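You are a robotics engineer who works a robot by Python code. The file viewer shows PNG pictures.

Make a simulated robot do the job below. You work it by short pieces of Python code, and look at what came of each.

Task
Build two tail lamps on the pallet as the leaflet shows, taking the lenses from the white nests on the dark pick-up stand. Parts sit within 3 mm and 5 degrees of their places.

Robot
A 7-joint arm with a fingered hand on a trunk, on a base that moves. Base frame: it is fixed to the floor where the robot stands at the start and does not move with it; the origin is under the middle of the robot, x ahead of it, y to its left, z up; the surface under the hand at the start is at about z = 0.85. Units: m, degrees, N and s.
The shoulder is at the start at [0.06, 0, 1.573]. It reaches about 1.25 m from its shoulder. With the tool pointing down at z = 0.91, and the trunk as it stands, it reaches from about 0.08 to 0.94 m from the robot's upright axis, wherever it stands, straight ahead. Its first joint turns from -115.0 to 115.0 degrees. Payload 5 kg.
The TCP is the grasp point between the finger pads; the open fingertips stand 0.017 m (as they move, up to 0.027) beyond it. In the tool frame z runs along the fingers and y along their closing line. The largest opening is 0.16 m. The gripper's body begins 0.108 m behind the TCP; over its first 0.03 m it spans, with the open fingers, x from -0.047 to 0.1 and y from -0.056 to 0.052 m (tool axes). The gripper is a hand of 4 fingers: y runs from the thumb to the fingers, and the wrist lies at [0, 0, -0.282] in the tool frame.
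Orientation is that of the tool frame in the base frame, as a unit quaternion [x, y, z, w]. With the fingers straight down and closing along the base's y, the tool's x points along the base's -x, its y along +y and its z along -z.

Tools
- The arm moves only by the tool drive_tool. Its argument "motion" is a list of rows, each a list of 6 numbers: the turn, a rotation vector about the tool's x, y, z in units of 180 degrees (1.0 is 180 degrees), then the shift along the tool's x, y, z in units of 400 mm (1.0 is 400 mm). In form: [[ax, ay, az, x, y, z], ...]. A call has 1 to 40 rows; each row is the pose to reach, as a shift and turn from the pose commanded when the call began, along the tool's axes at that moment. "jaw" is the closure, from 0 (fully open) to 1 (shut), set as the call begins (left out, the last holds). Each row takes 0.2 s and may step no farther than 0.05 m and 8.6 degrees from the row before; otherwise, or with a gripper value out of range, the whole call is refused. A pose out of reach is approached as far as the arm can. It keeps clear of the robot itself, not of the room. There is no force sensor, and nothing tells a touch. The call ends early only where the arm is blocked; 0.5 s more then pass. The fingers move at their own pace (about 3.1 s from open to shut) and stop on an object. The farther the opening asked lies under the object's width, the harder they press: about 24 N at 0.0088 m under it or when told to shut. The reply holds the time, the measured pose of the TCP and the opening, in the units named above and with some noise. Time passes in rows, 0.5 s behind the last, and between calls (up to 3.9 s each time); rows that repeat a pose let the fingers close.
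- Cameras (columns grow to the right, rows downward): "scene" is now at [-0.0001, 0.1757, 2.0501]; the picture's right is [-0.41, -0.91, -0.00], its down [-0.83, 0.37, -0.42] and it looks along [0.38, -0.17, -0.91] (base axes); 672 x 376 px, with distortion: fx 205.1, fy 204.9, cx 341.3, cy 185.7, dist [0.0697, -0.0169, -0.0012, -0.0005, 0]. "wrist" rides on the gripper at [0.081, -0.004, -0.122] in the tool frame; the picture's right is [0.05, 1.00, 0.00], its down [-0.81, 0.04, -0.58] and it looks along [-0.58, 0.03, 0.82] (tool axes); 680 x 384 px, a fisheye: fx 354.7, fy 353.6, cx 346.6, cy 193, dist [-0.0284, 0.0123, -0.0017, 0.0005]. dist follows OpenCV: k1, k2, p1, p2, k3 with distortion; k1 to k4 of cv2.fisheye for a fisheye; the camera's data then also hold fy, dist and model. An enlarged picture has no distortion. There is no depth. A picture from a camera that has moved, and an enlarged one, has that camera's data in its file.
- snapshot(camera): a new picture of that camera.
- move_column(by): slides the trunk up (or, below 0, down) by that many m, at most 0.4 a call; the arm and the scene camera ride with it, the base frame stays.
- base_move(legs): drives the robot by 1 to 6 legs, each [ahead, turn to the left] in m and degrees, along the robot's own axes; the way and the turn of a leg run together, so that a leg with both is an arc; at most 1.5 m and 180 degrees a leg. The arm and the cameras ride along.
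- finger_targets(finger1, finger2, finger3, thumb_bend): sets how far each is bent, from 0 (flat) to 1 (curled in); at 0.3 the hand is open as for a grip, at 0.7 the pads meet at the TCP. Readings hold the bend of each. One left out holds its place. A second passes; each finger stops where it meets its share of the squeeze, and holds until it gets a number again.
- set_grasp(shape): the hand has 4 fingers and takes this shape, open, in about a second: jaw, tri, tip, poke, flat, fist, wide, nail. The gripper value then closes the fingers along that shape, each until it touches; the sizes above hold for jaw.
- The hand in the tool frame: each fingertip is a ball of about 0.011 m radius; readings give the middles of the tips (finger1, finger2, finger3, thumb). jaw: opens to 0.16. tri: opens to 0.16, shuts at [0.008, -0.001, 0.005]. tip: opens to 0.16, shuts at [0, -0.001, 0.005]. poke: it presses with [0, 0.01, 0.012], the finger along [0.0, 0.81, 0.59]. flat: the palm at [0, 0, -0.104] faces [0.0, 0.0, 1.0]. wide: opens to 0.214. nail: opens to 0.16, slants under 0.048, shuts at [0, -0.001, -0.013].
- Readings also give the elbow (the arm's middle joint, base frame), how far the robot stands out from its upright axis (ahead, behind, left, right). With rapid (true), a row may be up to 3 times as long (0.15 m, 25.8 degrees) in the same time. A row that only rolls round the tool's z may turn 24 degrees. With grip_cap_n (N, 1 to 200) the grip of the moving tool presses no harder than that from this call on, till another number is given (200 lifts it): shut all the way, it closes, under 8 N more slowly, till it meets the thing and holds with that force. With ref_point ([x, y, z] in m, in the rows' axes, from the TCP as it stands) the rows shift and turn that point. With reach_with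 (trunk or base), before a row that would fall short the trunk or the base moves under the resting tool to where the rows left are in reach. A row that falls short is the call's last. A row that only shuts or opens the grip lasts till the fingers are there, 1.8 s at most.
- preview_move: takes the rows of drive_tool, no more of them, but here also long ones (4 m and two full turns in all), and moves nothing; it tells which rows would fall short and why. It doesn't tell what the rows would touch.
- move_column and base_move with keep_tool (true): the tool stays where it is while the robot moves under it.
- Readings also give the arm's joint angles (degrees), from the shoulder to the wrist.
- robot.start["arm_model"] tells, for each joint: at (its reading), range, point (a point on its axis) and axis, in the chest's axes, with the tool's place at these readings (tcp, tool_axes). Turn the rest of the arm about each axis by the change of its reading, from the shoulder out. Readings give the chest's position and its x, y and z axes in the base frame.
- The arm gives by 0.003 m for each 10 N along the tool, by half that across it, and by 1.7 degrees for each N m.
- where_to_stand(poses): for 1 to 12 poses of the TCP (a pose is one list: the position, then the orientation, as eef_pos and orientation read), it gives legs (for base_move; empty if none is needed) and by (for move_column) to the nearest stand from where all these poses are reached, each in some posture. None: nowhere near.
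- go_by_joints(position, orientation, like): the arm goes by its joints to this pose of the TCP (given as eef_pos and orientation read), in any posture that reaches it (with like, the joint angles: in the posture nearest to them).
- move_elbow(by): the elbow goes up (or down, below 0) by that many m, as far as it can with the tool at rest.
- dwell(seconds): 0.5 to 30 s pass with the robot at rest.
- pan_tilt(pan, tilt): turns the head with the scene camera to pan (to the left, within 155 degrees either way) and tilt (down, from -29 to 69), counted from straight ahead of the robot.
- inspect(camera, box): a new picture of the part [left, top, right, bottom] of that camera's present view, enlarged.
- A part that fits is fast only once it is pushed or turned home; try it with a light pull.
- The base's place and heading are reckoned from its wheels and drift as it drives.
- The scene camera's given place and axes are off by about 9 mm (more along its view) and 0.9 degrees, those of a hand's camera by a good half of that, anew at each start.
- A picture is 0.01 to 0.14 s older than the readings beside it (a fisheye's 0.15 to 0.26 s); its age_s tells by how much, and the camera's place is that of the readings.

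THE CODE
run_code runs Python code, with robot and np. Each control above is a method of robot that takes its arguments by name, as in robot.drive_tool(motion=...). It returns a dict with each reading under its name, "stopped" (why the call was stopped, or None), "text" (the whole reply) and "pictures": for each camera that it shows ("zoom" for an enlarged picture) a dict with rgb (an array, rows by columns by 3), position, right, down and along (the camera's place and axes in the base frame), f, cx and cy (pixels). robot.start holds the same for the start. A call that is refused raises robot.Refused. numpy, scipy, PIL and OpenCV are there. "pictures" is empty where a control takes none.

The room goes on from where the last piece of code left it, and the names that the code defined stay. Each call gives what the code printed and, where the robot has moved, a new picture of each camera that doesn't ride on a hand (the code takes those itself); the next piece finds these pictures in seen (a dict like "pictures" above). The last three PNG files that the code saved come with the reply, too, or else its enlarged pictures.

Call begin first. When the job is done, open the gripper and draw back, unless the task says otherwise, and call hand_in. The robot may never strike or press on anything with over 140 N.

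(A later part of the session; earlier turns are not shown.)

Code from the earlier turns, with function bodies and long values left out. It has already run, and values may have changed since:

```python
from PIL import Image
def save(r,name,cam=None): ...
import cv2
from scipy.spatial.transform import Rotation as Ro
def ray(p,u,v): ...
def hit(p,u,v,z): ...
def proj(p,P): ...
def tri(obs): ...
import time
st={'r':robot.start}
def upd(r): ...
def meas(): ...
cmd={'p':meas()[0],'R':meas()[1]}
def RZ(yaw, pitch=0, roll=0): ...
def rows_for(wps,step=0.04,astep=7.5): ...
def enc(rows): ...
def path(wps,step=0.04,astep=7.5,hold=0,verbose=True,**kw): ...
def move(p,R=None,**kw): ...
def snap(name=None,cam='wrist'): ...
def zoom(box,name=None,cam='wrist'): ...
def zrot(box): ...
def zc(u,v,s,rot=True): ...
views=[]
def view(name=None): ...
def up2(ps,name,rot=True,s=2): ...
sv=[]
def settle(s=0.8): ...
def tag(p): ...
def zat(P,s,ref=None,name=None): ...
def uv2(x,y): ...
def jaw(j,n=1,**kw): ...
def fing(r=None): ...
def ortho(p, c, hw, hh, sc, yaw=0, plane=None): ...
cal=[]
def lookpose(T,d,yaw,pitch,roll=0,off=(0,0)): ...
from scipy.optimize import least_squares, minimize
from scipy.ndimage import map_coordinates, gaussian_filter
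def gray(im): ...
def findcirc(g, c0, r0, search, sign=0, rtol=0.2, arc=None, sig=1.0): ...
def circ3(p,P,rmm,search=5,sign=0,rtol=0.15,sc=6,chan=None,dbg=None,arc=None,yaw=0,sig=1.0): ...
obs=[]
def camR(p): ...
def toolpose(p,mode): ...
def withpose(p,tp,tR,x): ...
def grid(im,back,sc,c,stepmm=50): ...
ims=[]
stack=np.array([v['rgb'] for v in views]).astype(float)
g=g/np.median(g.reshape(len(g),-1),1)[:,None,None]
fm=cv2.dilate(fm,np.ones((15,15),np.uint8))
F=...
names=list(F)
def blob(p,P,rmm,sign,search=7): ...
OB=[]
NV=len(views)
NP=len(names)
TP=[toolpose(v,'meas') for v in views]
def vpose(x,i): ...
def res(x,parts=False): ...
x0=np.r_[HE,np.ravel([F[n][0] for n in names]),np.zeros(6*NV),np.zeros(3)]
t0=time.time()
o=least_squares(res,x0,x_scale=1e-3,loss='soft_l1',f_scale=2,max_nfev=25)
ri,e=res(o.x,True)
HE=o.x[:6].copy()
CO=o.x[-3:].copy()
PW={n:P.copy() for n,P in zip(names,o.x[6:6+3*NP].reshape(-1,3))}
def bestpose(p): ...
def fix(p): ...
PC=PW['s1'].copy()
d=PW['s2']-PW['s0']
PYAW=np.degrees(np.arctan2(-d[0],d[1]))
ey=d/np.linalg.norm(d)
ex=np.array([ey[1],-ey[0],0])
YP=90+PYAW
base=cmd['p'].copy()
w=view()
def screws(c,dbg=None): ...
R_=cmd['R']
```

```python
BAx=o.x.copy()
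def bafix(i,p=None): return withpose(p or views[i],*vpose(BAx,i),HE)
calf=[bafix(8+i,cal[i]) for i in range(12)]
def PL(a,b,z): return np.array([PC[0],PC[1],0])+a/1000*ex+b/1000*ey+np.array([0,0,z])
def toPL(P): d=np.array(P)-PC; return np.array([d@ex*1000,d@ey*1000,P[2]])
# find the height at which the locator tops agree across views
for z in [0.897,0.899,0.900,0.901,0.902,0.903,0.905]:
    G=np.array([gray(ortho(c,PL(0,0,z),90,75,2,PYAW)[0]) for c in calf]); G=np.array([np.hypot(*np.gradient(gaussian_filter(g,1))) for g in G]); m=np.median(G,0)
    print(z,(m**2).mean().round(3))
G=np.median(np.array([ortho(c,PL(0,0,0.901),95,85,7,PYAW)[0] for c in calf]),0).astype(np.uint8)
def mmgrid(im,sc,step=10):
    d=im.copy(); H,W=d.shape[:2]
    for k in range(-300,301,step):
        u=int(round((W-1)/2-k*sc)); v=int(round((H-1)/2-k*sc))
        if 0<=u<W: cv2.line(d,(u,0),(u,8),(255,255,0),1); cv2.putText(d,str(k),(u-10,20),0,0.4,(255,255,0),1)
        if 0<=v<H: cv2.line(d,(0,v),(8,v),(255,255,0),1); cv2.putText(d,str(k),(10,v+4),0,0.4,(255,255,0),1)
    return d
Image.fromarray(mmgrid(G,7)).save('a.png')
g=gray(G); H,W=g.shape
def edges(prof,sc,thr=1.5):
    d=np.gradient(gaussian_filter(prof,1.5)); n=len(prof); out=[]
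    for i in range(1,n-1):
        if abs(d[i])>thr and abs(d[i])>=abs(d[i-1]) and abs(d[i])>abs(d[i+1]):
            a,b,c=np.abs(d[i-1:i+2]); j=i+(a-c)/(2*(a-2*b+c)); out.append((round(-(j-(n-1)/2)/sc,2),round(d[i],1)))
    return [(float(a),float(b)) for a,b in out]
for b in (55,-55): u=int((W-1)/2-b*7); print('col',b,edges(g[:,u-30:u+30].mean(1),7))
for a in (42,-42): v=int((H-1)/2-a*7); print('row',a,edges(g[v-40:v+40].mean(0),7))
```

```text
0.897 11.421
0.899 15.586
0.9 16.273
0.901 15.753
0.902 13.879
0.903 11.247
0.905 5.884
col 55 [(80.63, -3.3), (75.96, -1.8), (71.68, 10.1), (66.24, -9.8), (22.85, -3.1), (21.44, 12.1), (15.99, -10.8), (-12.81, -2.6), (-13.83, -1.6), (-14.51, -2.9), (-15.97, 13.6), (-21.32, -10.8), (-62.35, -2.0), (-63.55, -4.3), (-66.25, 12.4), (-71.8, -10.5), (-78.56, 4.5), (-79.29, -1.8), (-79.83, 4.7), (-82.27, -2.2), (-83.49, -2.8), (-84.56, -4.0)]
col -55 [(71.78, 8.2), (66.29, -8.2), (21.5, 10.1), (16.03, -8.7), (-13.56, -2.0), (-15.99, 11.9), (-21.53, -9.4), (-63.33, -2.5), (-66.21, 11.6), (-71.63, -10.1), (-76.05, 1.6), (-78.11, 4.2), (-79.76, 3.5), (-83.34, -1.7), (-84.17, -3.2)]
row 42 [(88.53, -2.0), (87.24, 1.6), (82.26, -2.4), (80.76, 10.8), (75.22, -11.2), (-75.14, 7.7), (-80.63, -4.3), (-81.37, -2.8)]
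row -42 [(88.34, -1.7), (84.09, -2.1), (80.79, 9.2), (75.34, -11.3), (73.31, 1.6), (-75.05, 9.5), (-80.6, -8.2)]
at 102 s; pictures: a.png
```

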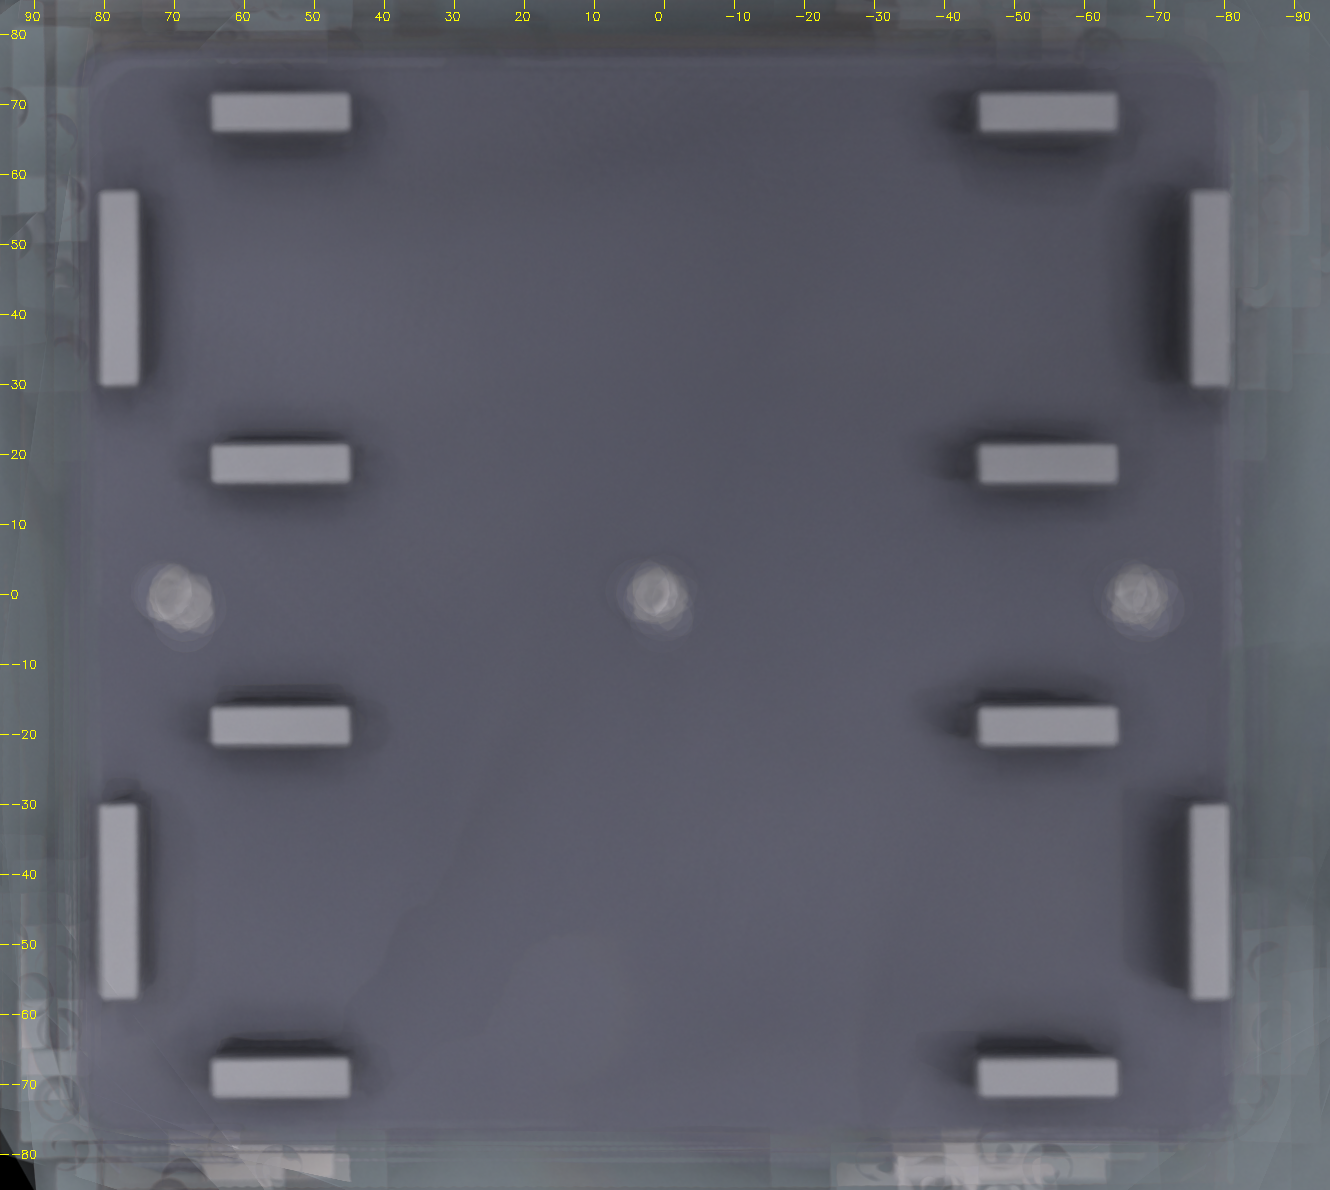

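```python
def look(T,d,yaw,pitch,s,roll=0,safe=None,off=(0,0)):
    p,R=lookpose(T,d,yaw,pitch,roll,off)
    r=move(p,R,verbose=False); settle(0.8)
    w=view(); z=zat(T,s,w); return fix(z)
def big(p,name,s=2): Image.fromarray(cv2.resize(p['rgb'],None,fx=s,fy=s,interpolation=cv2.INTER_CUBIC)).save(name)
move(cmd['p']+[0,0,0.06],verbose=False)
H1=np.array([0.421,0.472,0.866])
path([([0.48,0.3,1.03],RZ(30,0))])
h1=[look(H1,0.27,13,10,240),look(H1,0.26,13,-30,260),look(H1,0.26,103,-10,260)]
print(st['r']['joint angles'])
big(h1[0],'a.png');big(h1[1],'b.png');big(h1[2],'c.png')
```

```text
t 105.1 pos [0.481  0.2986 1.031 ] err mm [ 1.  -1.4  1. ] rot err [-0.  -0.  -0.2] w 0.1601
[-47.0, 71.4, 5.8, 100.6, -44.6, 19.5, -100.3]
at 114 s; pictures: scene, a.png, b.png, c.png
```

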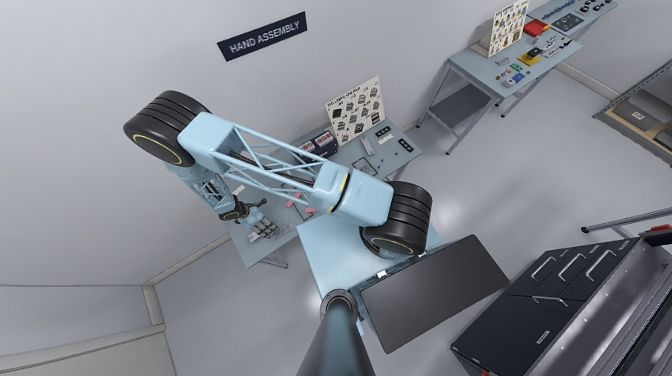

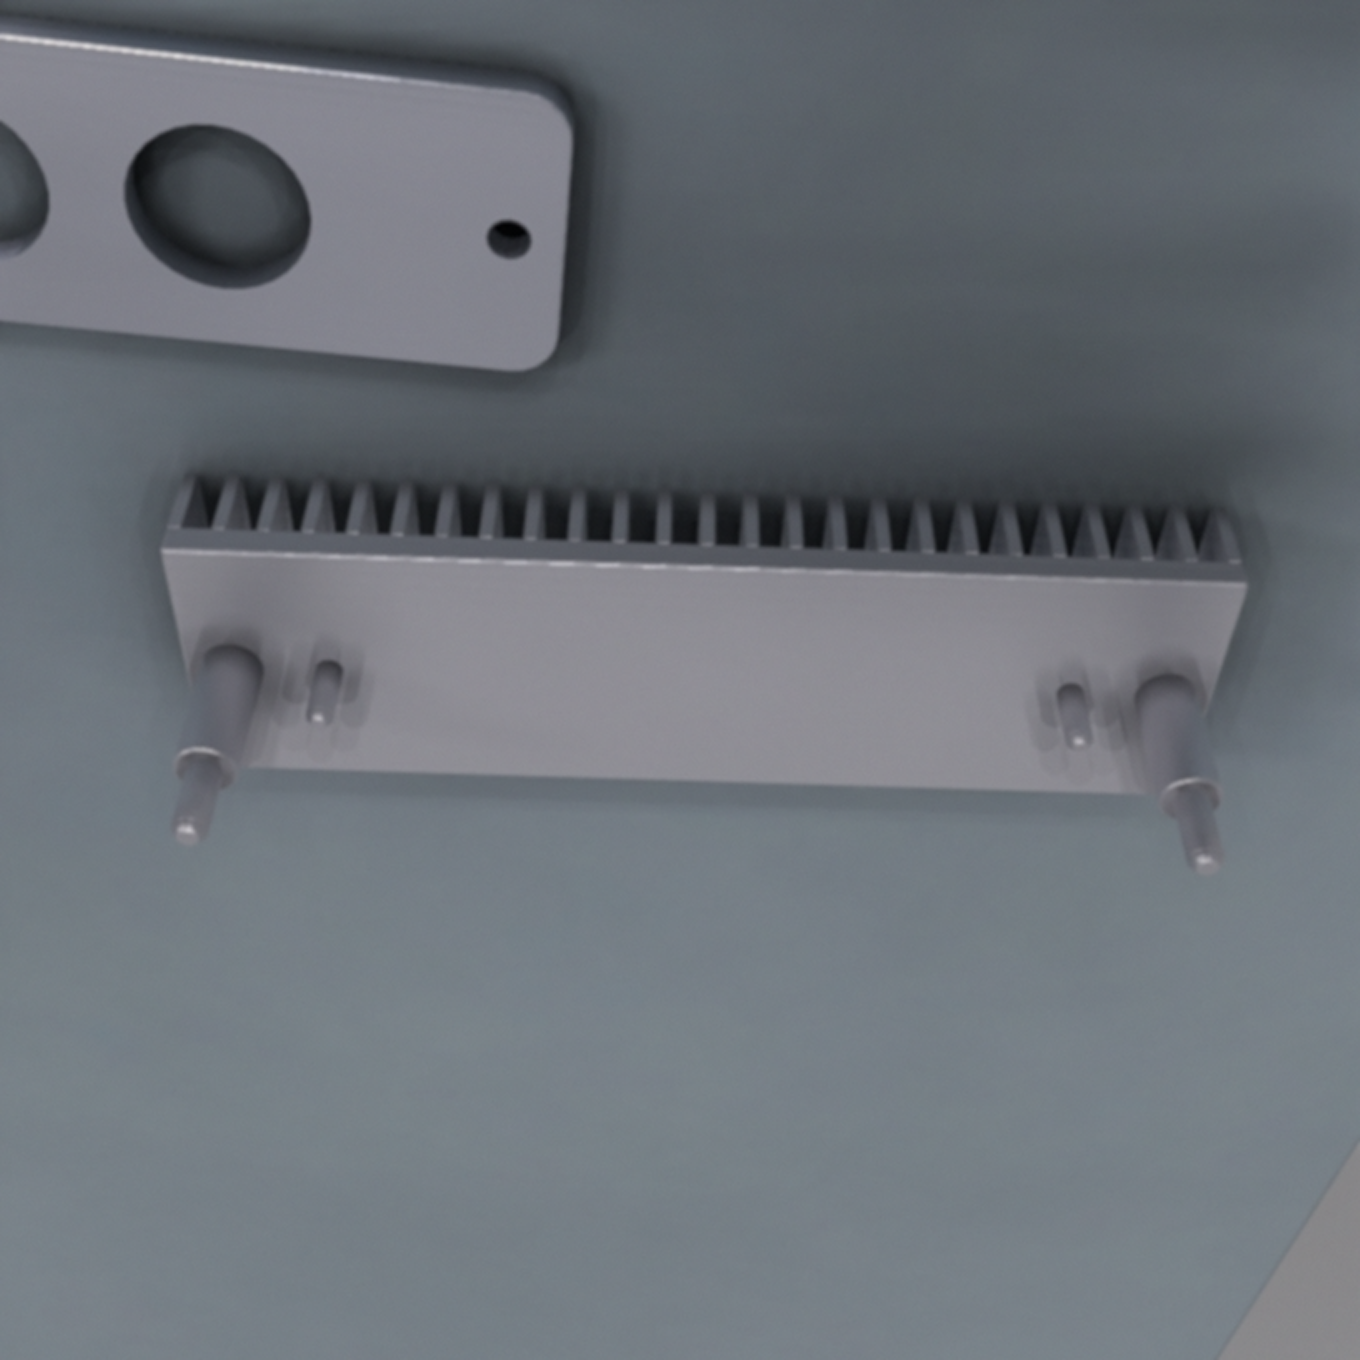

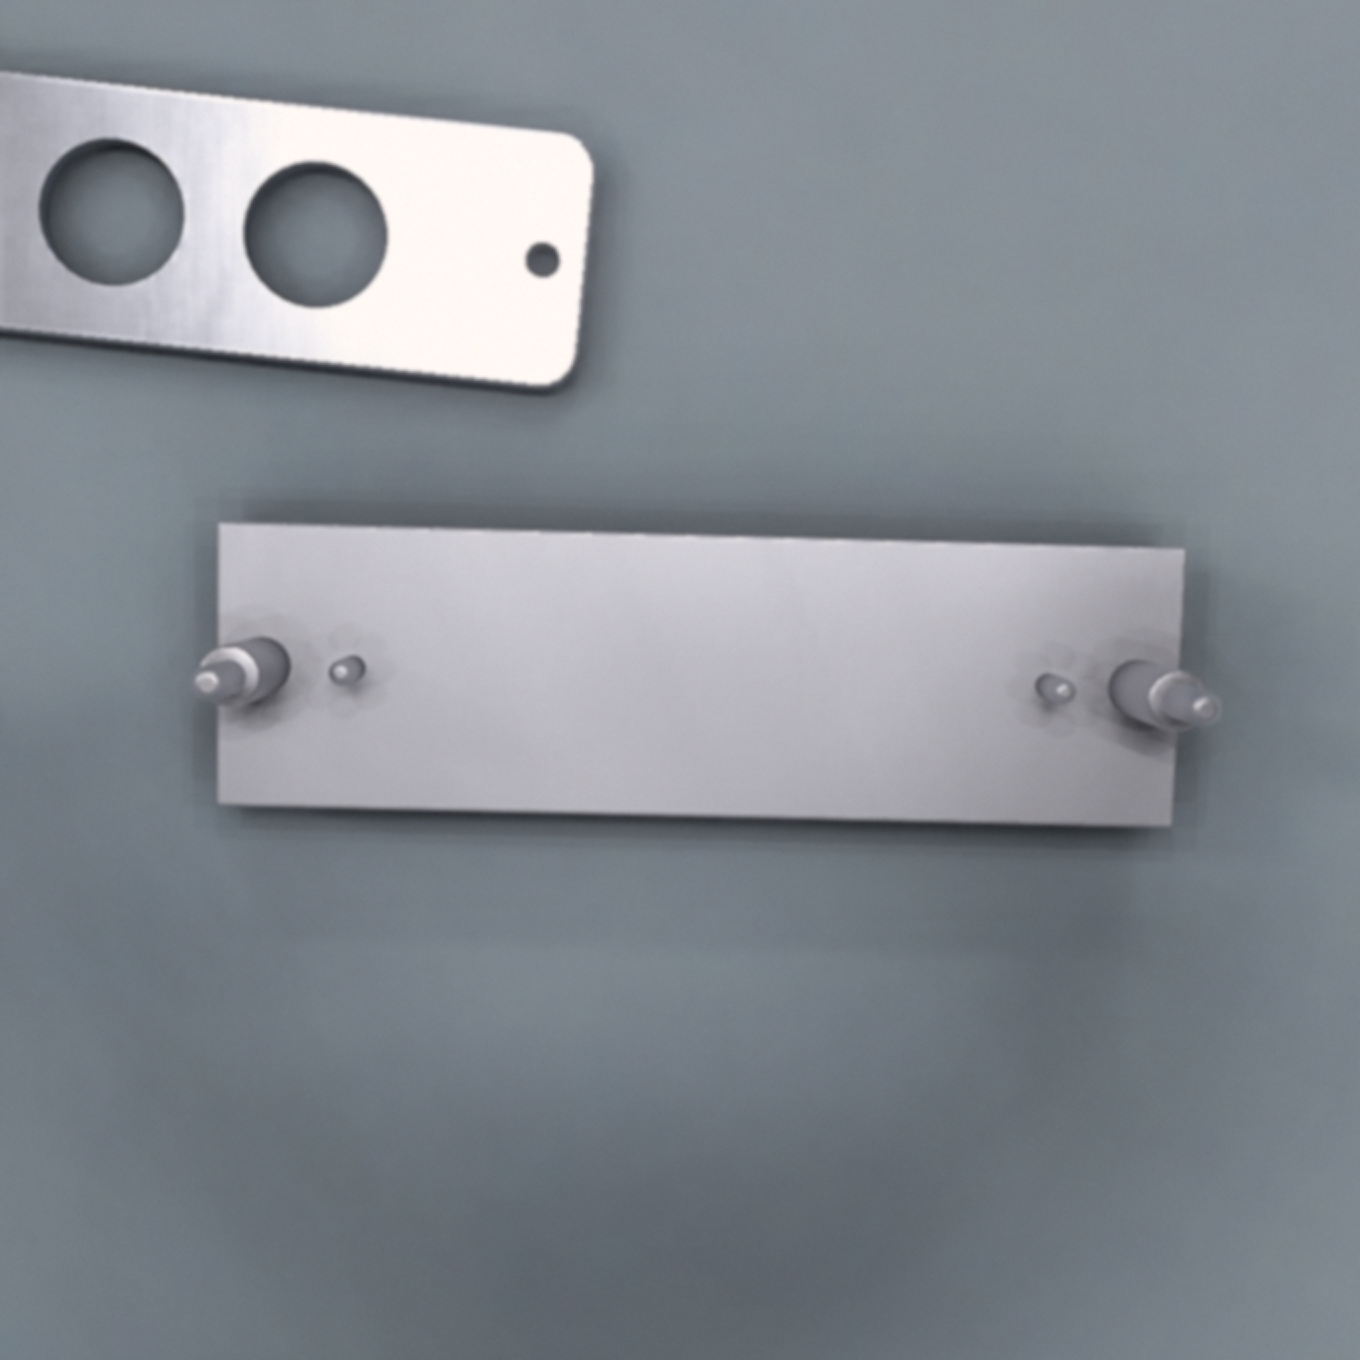

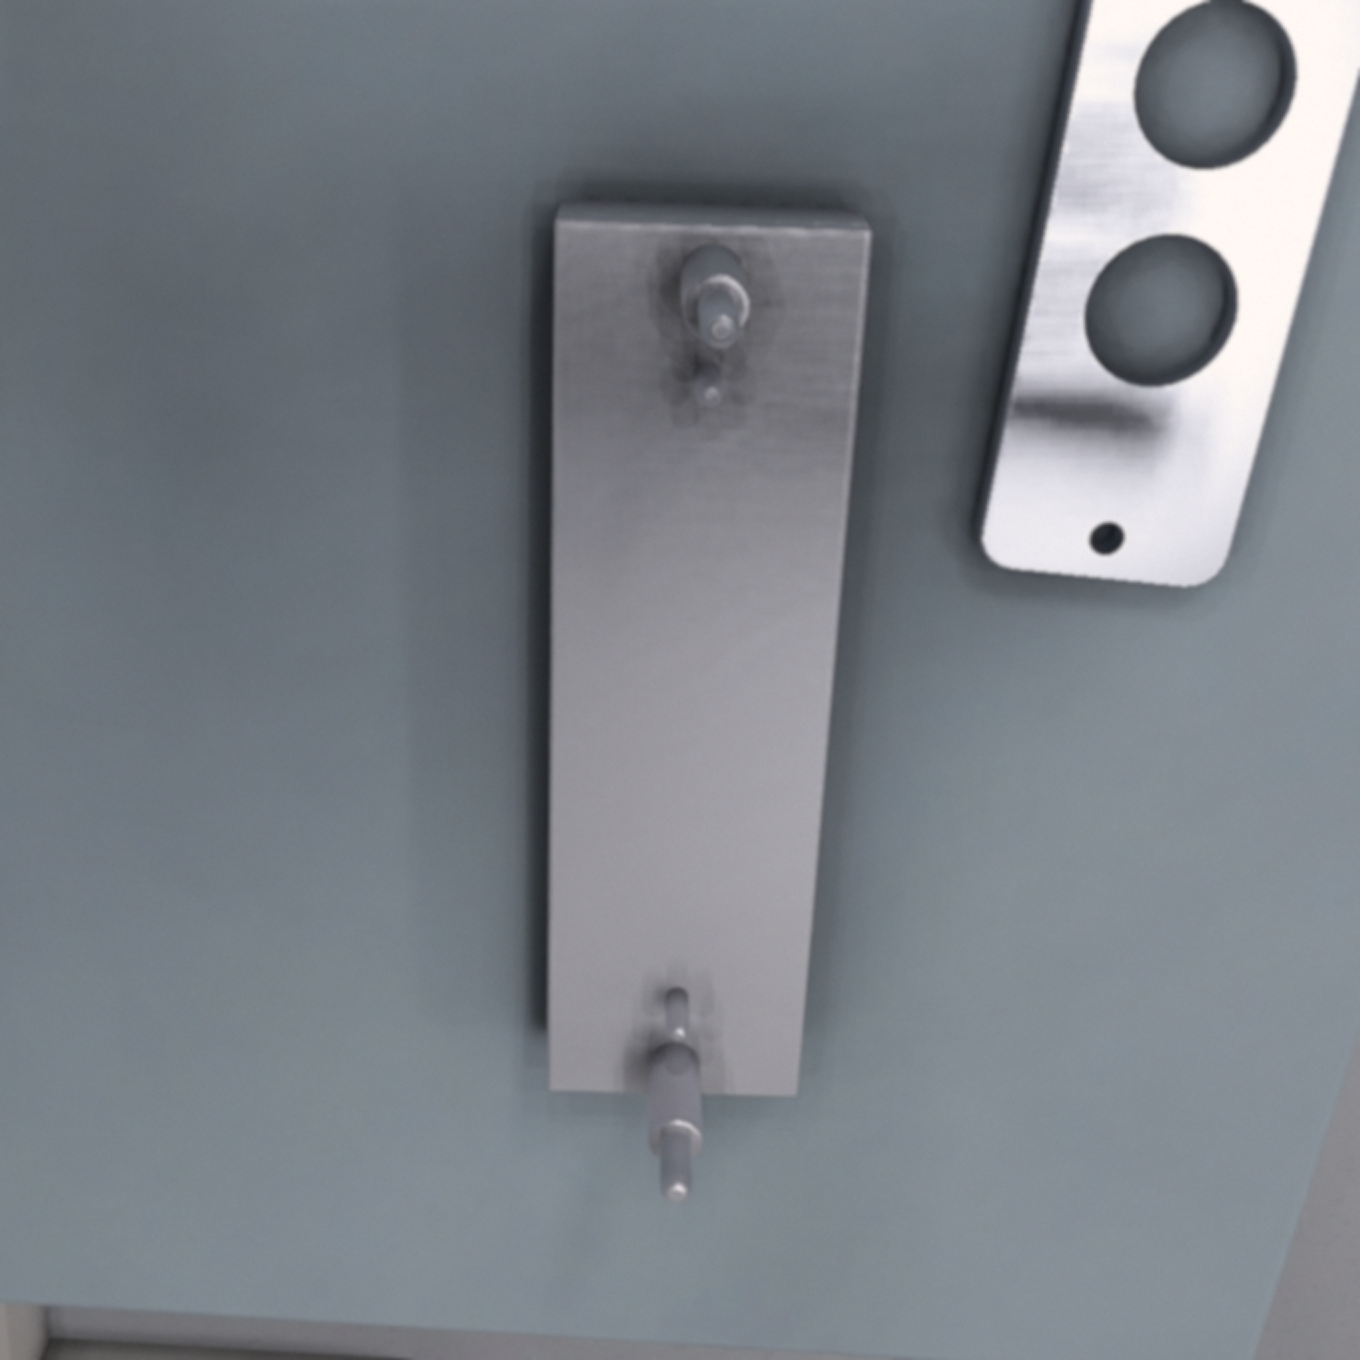

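```python
def T2(ps,pts,s=2):
    X,e=tri([(p,(q[0]+.5)/s-.5,(q[1]+.5)/s-.5) for p,q in zip(ps,pts) if q is not None]); return X,np.round(np.array(e)*1000,2)
D={'A':[(163,548),(219,522),(872,229)],'B':[(1247,583),(1185,548),(797,1095)],'C':[None,(1171,825),(549,1090)],'D':[None,(218,803),(556,222)],
'pin-':[(317,717),(340,671),(711,395)],'pin+':[(1080,741),(1064,690),(679,1033)],'post-':[(187,833),(206,682),(721,329)],'post+':[(1206,862),(1206,708),(677,1191)],
'sh-':[(206,768),(229,676),(717,308)],'sh+':[(1191,798),(1178,701),(675,1141)],'bz':[(509,239),(543,259),(1107,538)]}
X={}
for k,v in D.items(): X[k],e=T2(h1,v); print(k,X[k],e)
n=np.linalg.norm
print(n(X['A']-X['B']),n(X['C']-X['D']),n(X['A']-X['D']),n(X['B']-X['C']),n(X['pin-']-X['pin+']),n(X['post-']-X['post+']))
# vertical extent of side face at corner A and B
for k,uv in (('A',(182,477)),('B',(1226,511))):
    zs=np.linspace(0.84,0.87,301); P=np.tile(X[k],(301,1)); P[:,2]=zs; dd=n(proj(h1[0],P)-(np.array(uv)/2-.25),axis=1); print(k,zs[dd.argmin()],dd.min())
```

```text
A [0.4134 0.3965 0.8657] [0.09 0.18 0.24]
B [0.3779 0.5416 0.8665] [0.29 0.4  0.36]
C [0.4202 0.5516 0.8676] [0.24 0.24]
D [0.4557 0.4071 0.8672] [0.01 0.01]
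pin- [0.4294 0.4218 0.8767] [0.44 0.28 0.44]
pin+ [0.4039 0.5268 0.8768] [0.33 0.35 0.33]
post- [0.4329 0.4081 0.8984] [0.25 0.2  0.29]
post+ [0.4006 0.5404 0.8985] [0.44 0.43 0.36]
sh- [0.433  0.4083 0.8865] [0.19 0.23 0.23]
sh+ [0.4008 0.5405 0.8868] [0.32 0.4  0.36]
bz [0.3603 0.433  0.8544] [0.15 0.25 0.17]
0.14936773041833826 0.1487853816662458 0.0435526735342778 0.04356709643936021 0.1080564594761823 0.1361575876972224
A 0.8505 1.495005860845008
B 0.8506 0.20895363522278612
at 114 s; pictures: none, as the robot has not moved
```

```python
def seg(a,b,n=None,sp=0.002):
    a=np.array(a,float);b=np.array(b,float); L=np.linalg.norm(b-a); n=n or max(2,int(L/sp))
    t=(np.arange(n)+.5)/n; return np.hstack([a+(b-a)*t[:,None],np.tile((b-a)/L,(n,1))])
def rect(cx,cy,L,W,z=0,r=0.0008,sp=0.002):
    x0,x1,y0,y1=cx-L/2,cx+L/2,cy-W/2,cy+W/2   # counter-clockwise seen from +z
    return np.vstack([seg([x0+r,y0,z],[x1-r,y0,z],sp=sp),seg([x1,y0+r,z],[x1,y1-r,z],sp=sp/2),seg([x1-r,y1,z],[x0+r,y1,z],sp=sp),seg([x0,y1-r,z],[x0,y0+r,z],sp=sp/2)])
def ring(cx,cy,r,z=0,n=24,hole=False):
    t=np.linspace(0,2*np.pi,n,endpoint=False); s=-1 if hole else 1
    return np.stack([cx+r*np.cos(t),cy+r*np.sin(t),0*t+z,-s*np.sin(t),s*np.cos(t),0*t],1)
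def prep(p,chan=None,sig=1.2):
    g=gray(p['rgb']) if chan is None else chan(p['rgb'].astype(float))
    return gaussian_filter(g,sig)
def edgefit(ps,M,t,R,sign=0,chan=None,wins=(2.5,1.2,0.6),prior=(5,5,5,3,3,5),thr=1.0,skip=None,bias=False,draw=None,col=(0,255,0)):
    # M: samples (xyz, tangent) in the object frame; sign +1: inside brighter. wins in mm. prior: mm, deg
    G=[prep(p,chan) for p in ps]; t0=np.array(t,float); R0_=R; x=np.zeros(7); pr=np.r_[np.array(prior[:3])/1000,np.radians(prior[3:]),0.0002 if bias else 1e-7]
    sgn=np.broadcast_to(sign,(len(M),))
    Nout=np.cross(M[:,3:],[0,0,1.])
    def pose(x): return t0+x[:3],Ro.from_rotvec(x[3:6])*R0_
    def pts(x,idx): t,R=pose(x); return R.apply(M[idx,:3]+x[6]*Nout[idx])+t
    allI=np.arange(len(M))
    for w in wins:
        data=[]
        for p,g in zip(ps,G):
            t,R=pose(x); P=pts(x,allI); uv=proj(p,P); tv=proj(p,P+R.apply(M[:,3:])*1e-4)-uv; tv/=np.linalg.norm(tv,axis=1)[:,None]
            nv=np.stack([-tv[:,1],tv[:,0]],1); ov=proj(p,P+R.apply(Nout)*1e-4)-uv; nv*=np.sign((nv*ov).sum(1))[:,None]
            ppm=p['f']/((P-p['position'])@p['along'])/1000
            H,W=g.shape; s=np.linspace(-1,1,41)[None]*np.maximum(w*ppm,2.5)[:,None]
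            ok=(uv[:,0]>6)&(uv[:,0]<W-7)&(uv[:,1]>6)&(uv[:,1]<H-7)
            if skip is not None: ok&=~skip(p,uv,P)
            sm=lambda d: sum(map_coordinates(g,[uv[:,1:2]+nv[:,1:2]*(s+d)+k*tv[:,1:2],uv[:,0:1]+nv[:,0:1]*(s+d)+k*tv[:,0:1]],order=1,mode='nearest') for k in(-1.5,0,1.5))/3
            D=(sm(-.7)-sm(.7))/1.4; D=np.where(sgn[:,None]==0,np.abs(D),D*sgn[:,None])
            j=D.argmax(1); ok&=(j>0)&(j<40); j=np.clip(j,1,39); a,b,c=D[allI,j-1],D[allI,j],D[allI,j+1]; ok&=b>thr
            off=s[allI,j]+(s[:,1]-s[:,0])*np.clip((a-c)/(2*(a-2*b+c)-1e-9),-1,1)
            I=allI[ok]; data.append((p,I,(uv+nv*off[:,None])[ok],nv[ok],ppm[ok]))
        def res(x): return np.concatenate([((proj(p,pts(x,I))-e)*nv).sum(1)/ppm/0.1 for p,I,e,nv,ppm in data if len(I)]+[x/pr])
        nd=sum(len(d[1]) for d in data); fs=max(1.0,w*1.5)
        def rr(x):
            r=res(x); r[:nd]=np.sign(r[:nd])*fs*np.sqrt(np.log1p((r[:nd]/fs)**2)); return r
        o=least_squares(rr,x,x_scale=1e-3); x=o.x
    r=res(x)[:nd]*0.1; t,R=pose(x)
    if draw is not None:
        k=0
        for (p,I,e,nv,ppm),im in zip(data,draw):
            s=im.shape[1]/p['rgb'].shape[1]
            for q in proj(p,pts(x,allI)):
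                if np.all(np.abs(q)<5000): cv2.circle(im,tuple(int(v) for v in ((q+.5)*s-.5)*16),16,col,-1,cv2.LINE_AA,4)
    return t,R,dict(n=nd,inl=int((np.abs(r)<0.2).sum()),med=round(float(np.median(np.abs(r))),3),bias=round(x[6]*1000,2))
def yawof(R): v=R.apply([1,0,0]); return np.degrees(np.arctan2(v[1],v[0]))
def tilt(R): return np.degrees(np.arcsin(R.apply(np.eye(3)[:2])[:,2]))
def Rz(a): return Ro.from_euler('z',a,degrees=True)
MH=rect(0,0,0.150,0.044)
c=np.mean([X[k] for k in 'ABCD'],0)
for p in h1:
    t,R,info=edgefit([p],MH,c,Rz(103.75),1,bias=True,prior=(5,5,.05,.05,.05,5)); print(t,yawof(R),info)
HS1=c.copy(); HS1[2]=0.8665; yg=103.75-180
jaw(0.58); fing()
path([(cmd['p']+[0,0,0.03],None),([0.42,0.48,1.03],RZ(13)),([0.42,0.48,1.03],RZ(yg))])
Rg=RZ(yg); g0=HS1+Rg.apply([0.009,0.0005,0]); g0[2]=0.8688
move(g0+[0,0,0.045],Rg); settle(); fing(); print(st['r']['joint angles'])
w=view('w.png'); z=fix(zat(HS1,330,w)); im=cv2.resize(z['rgb'],None,fx=2,fy=2,interpolation=cv2.INTER_CUBIC)
t,R,info=edgefit([z],MH,HS1,Rz(103.75),1,bias=True,draw=[im]); print(t,yawof(R),tilt(R),info); Image.fromarray(im).save('a.png')
```

```text
[0.4163 0.4741 0.8667] 103.66118820935058 {'n': 198, 'inl': 170, 'med': 0.042, 'bias': np.float64(-0.07)}
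[0.4171 0.4744 0.8667] 103.68227014421929 {'n': 216, 'inl': 194, 'med': 0.044, 'bias': np.float64(-0.19)}
[0.4168 0.4744 0.8667] 103.84987891023613 {'n': 221, 'inl': 216, 'med': 0.027, 'bias': np.float64(-0.09)}
116.7 jaw w 0.0668 bend [0.53, 0.53, 0.53, 0.53] tips [[29.7, 43.5, 6.0], [0.5, 44.3, 6.3], [-29.9, 43.8, 6.2], [0.5, -47.0, 4.3]]
t 122.2 pos [0.4195 0.4796 1.0305] err mm [-0.5 -0.4  0.5] rot err [ 0.   0.  -0.1] w 0.0671
t 123.3 pos [0.4155 0.4841 0.915 ] err mm [0.4 1.  1.2] rot err [0.   0.   0.22] w 0.0671
124.1 jaw w 0.0671 bend [0.53, 0.53, 0.53, 0.53] tips [[29.7, 43.5, 6.0], [0.5, 44.3, 6.3], [-29.9, 43.8, 6.2], [0.5, -47.0, 4.3]]
[-58.9, 76.6, -6.2, 95.9, 39.2, 9.7, 4.8]
[0.4179 0.4729 0.8652] 103.75555553136708 [-0.2236  0.0902] {'n': 223, 'inl': 217, 'med': 0.04, 'bias': np.float64(0.04)}
at 124 s; pictures: scene, w.png, a.png
```

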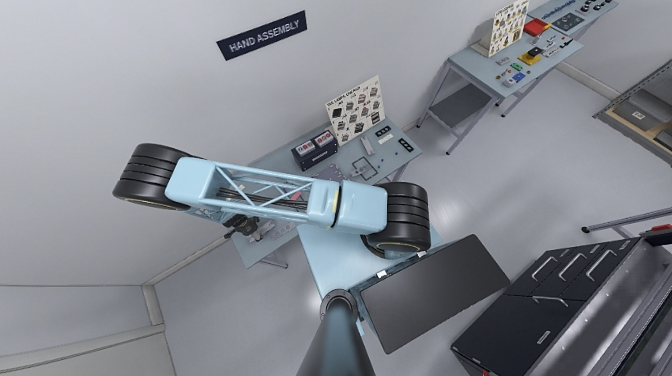

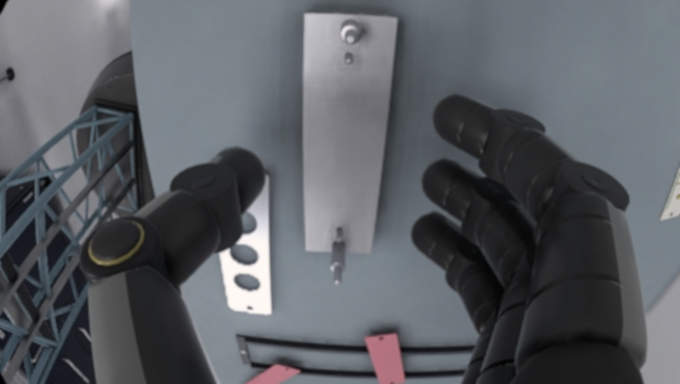

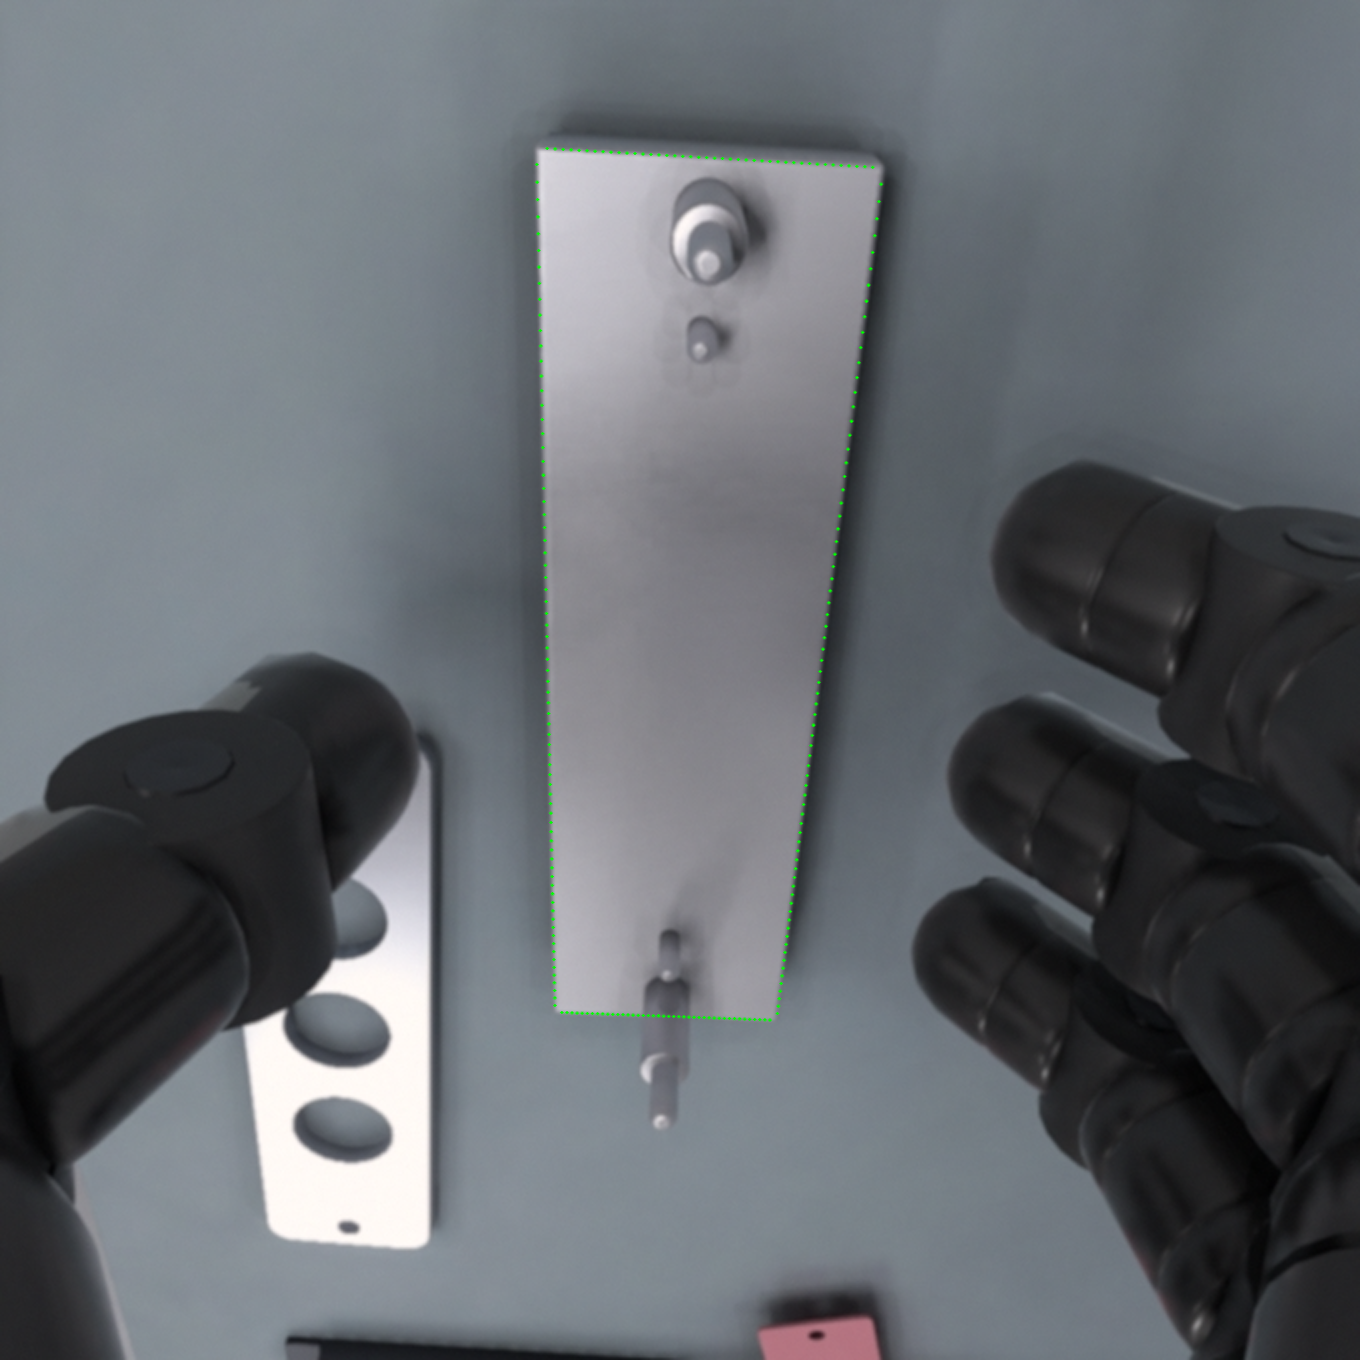

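```python
def toolcam(p): return withpose(p,np.zeros(3),Ro.identity(),HE)
def drawball(im,p,C,r,col=(0,255,255)):
    s=im.shape[1]/p['rgb'].shape[1]; d=C-p['position']; L=np.linalg.norm(d); d/=L
    a=np.cross(d,[0,1,0]); a/=np.linalg.norm(a); b=np.cross(d,a); th=np.linspace(0,2*np.pi,40)
    P=C-d*r*r/L+r*np.sqrt(1-(r/L)**2)*(np.cos(th)[:,None]*a+np.sin(th)[:,None]*b)
    for q in proj(p,P): cv2.circle(im,tuple(int(v) for v in ((q+.5)*s-.5)*16),16,col,-1,cv2.LINE_AA,4)
def x2(p): return cv2.resize(p['rgb'],None,fx=2,fy=2,interpolation=cv2.INTER_CUBIC)
HS1=(HS1+t)/2; g0=HS1+Rg.apply([0.009,0.0005,0]); g0[2]=0.8688
move(g0+[0,0,0.008],Rg,step=0.02); move(g0,Rg,step=0.004); settle(); fing()
z=fix(tag(zoom([190,0,520,330]))); im=x2(z); zt=toolcam(z)
t,R,info=edgefit([zt],MH,Rg.inv().apply(HS1-g0),Rg.inv()*Rz(103.75),1,bias=True,draw=[im]); print('in tool',t*1000,info)
for C,r in zip(np.array(st['r']['fingertips']),[.011,.011,.011,.012]): drawball(im,zt,C,r)
Image.fromarray(im).save('a.png')
```

```text
t 125.0 pos [0.4159 0.4842 0.8773] err mm [0.2 1.8 0.5] rot err [0.   0.   0.22] w 0.0671
t 125.6 pos [0.4167 0.4841 0.8689] err mm [1.  1.7 0.1] rot err [0.   0.   0.22] w 0.0671
126.4 jaw w 0.0671 bend [0.53, 0.53, 0.53, 0.53] tips [[29.7, 43.5, 6.0], [0.5, 44.3, 6.3], [-29.9, 43.8, 6.2], [0.5, -47.0, 4.3]]
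in tool [-9.582  -1.4226  3.3646] {'n': 223, 'inl': 214, 'med': 0.038, 'bias': np.float64(-0.15)}
at 126 s; pictures: scene, a.png
```

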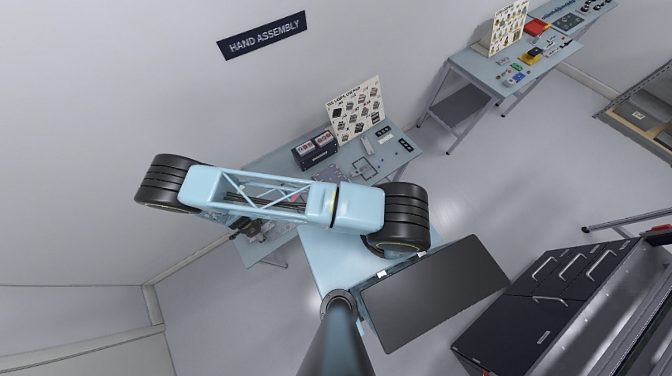

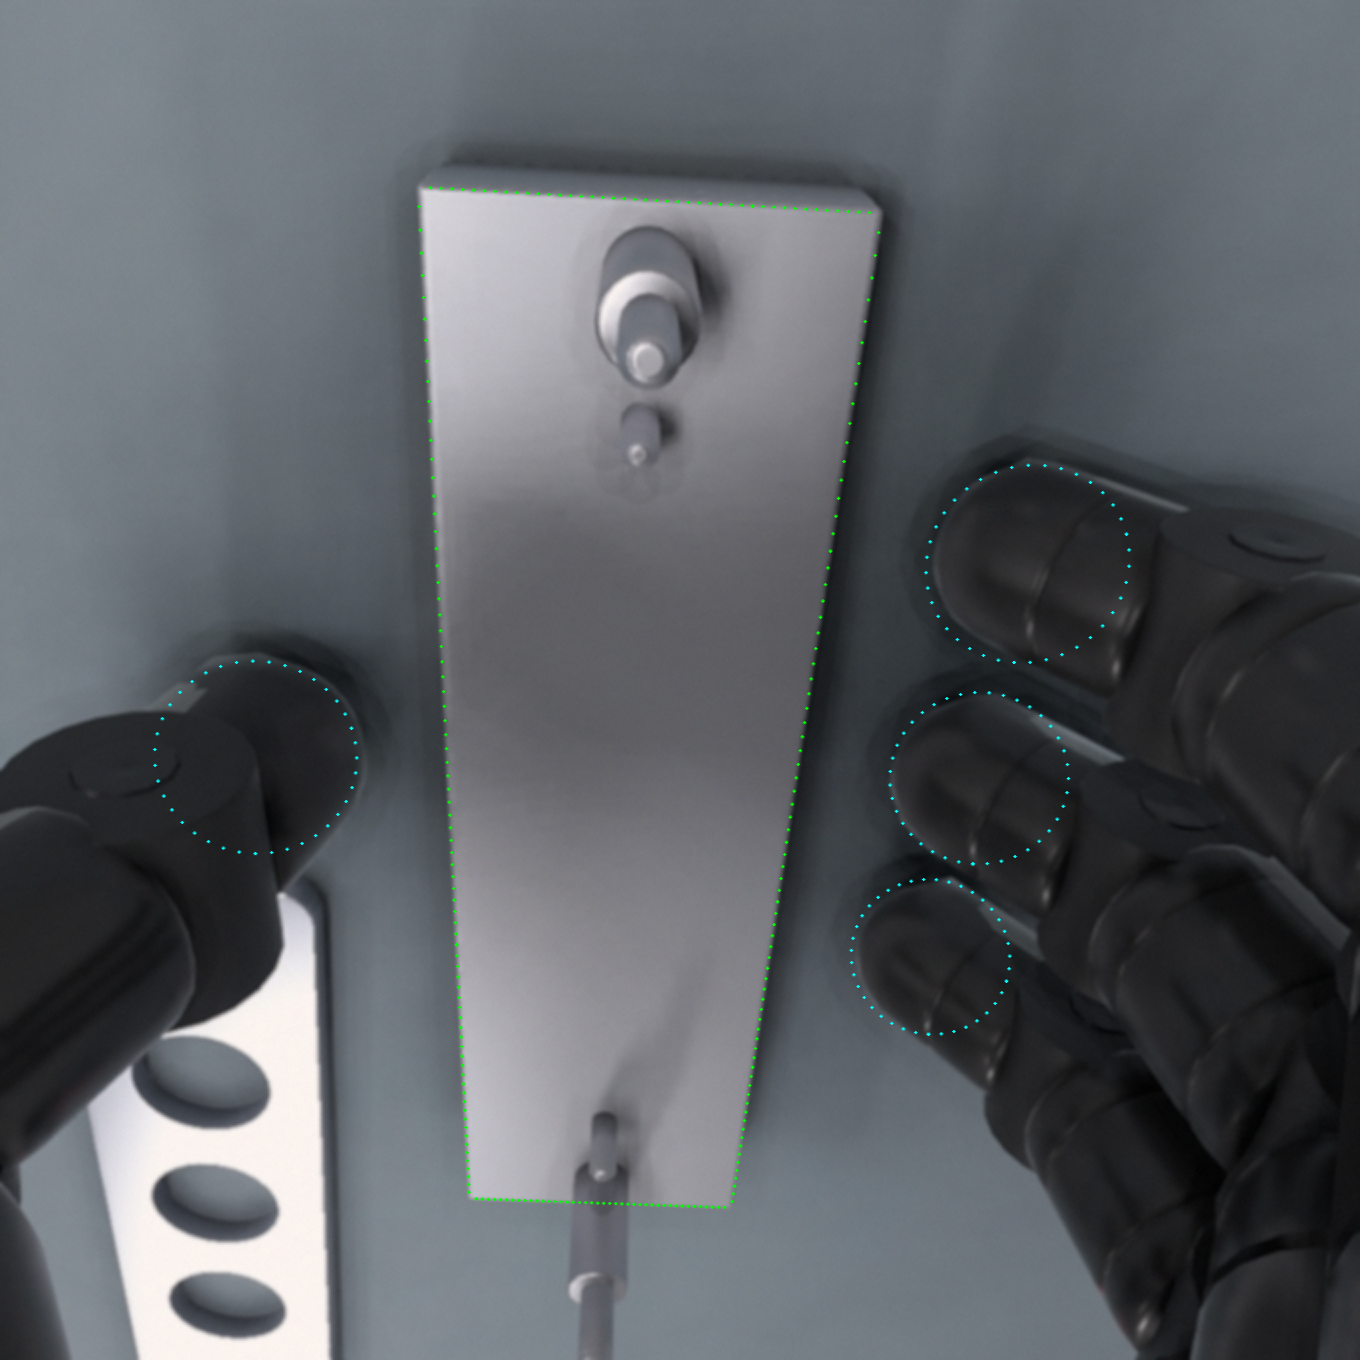

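```python
g0=g0+[0,0,-0.0018]; move(g0,Rg); settle(0.5)
r=jaw(1.0,2,grip_cap_n=18); settle(1.0); fing()
def inhand(M,t0,R0,sign=1,box=(190,0,520,330),name=None,**kw):
    z=fix(tag(zoom(box))); zt=toolcam(z); im=x2(z)
    t,R,info=edgefit([zt],M,t0,R0,sign,draw=[im],**kw)
    print('in tool mm',(t*1000).round(2),'rot',np.degrees((R*RF.inv()).as_rotvec()).round(2),info)
    if name: Image.fromarray(im).save(name)
    return t,R,z,im
RF=Ro.from_euler('x',180,degrees=True)
t,R,z,im=inhand(MH,[-0.0095,-0.001,0.0016],RF,bias=True)
move(g0+[0,0,0.01],Rg,step=0.004); move(g0+[0,0,0.04],Rg,step=0.015); settle(); fing()
t,R,z,im=inhand(MH,t,R,bias=True,name='a.png')
```

```text
t 127.0 pos [0.4162 0.4831 0.8685] err mm [0.5 0.7 1.5] rot err [ 0.09 -0.07  0.22] w 0.0671
130.0 jaw w 0.0399 bend [0.6, 0.6, 0.6, 0.6] tips [[30.0, 29.7, 5.7], [0.0, 30.2, 6.0], [-30.7, 29.6, 5.7], [0.0, -31.4, 3.9]]
in tool mm [-8.85  0.05  1.48] rot [0.65 0.09 0.27] {'n': 214, 'inl': 195, 'med': 0.058, 'bias': np.float64(-0.21)}
t 131.0 pos [0.4168 0.4824 0.8788] err mm [1.1 0.  1.8] rot err [0.07 0.09 0.22] w 0.0399
t 131.9 pos [0.4166 0.483  0.9074] err mm [0.9 0.6 0.4] rot err [0.07 0.09 0.22] w 0.0399
132.7 jaw w 0.0399 bend [0.6, 0.6, 0.6, 0.6] tips [[30.0, 29.7, 5.7], [0.0, 30.2, 6.0], [-30.7, 29.6, 5.7], [0.0, -31.4, 3.9]]
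in tool mm [-8.51 -0.02  0.95] rot [0.68 0.29 0.31] {'n': 211, 'inl': 187, 'med': 0.047, 'bias': np.float64(-0.5)}
at 133 s; pictures: scene, a.png
```

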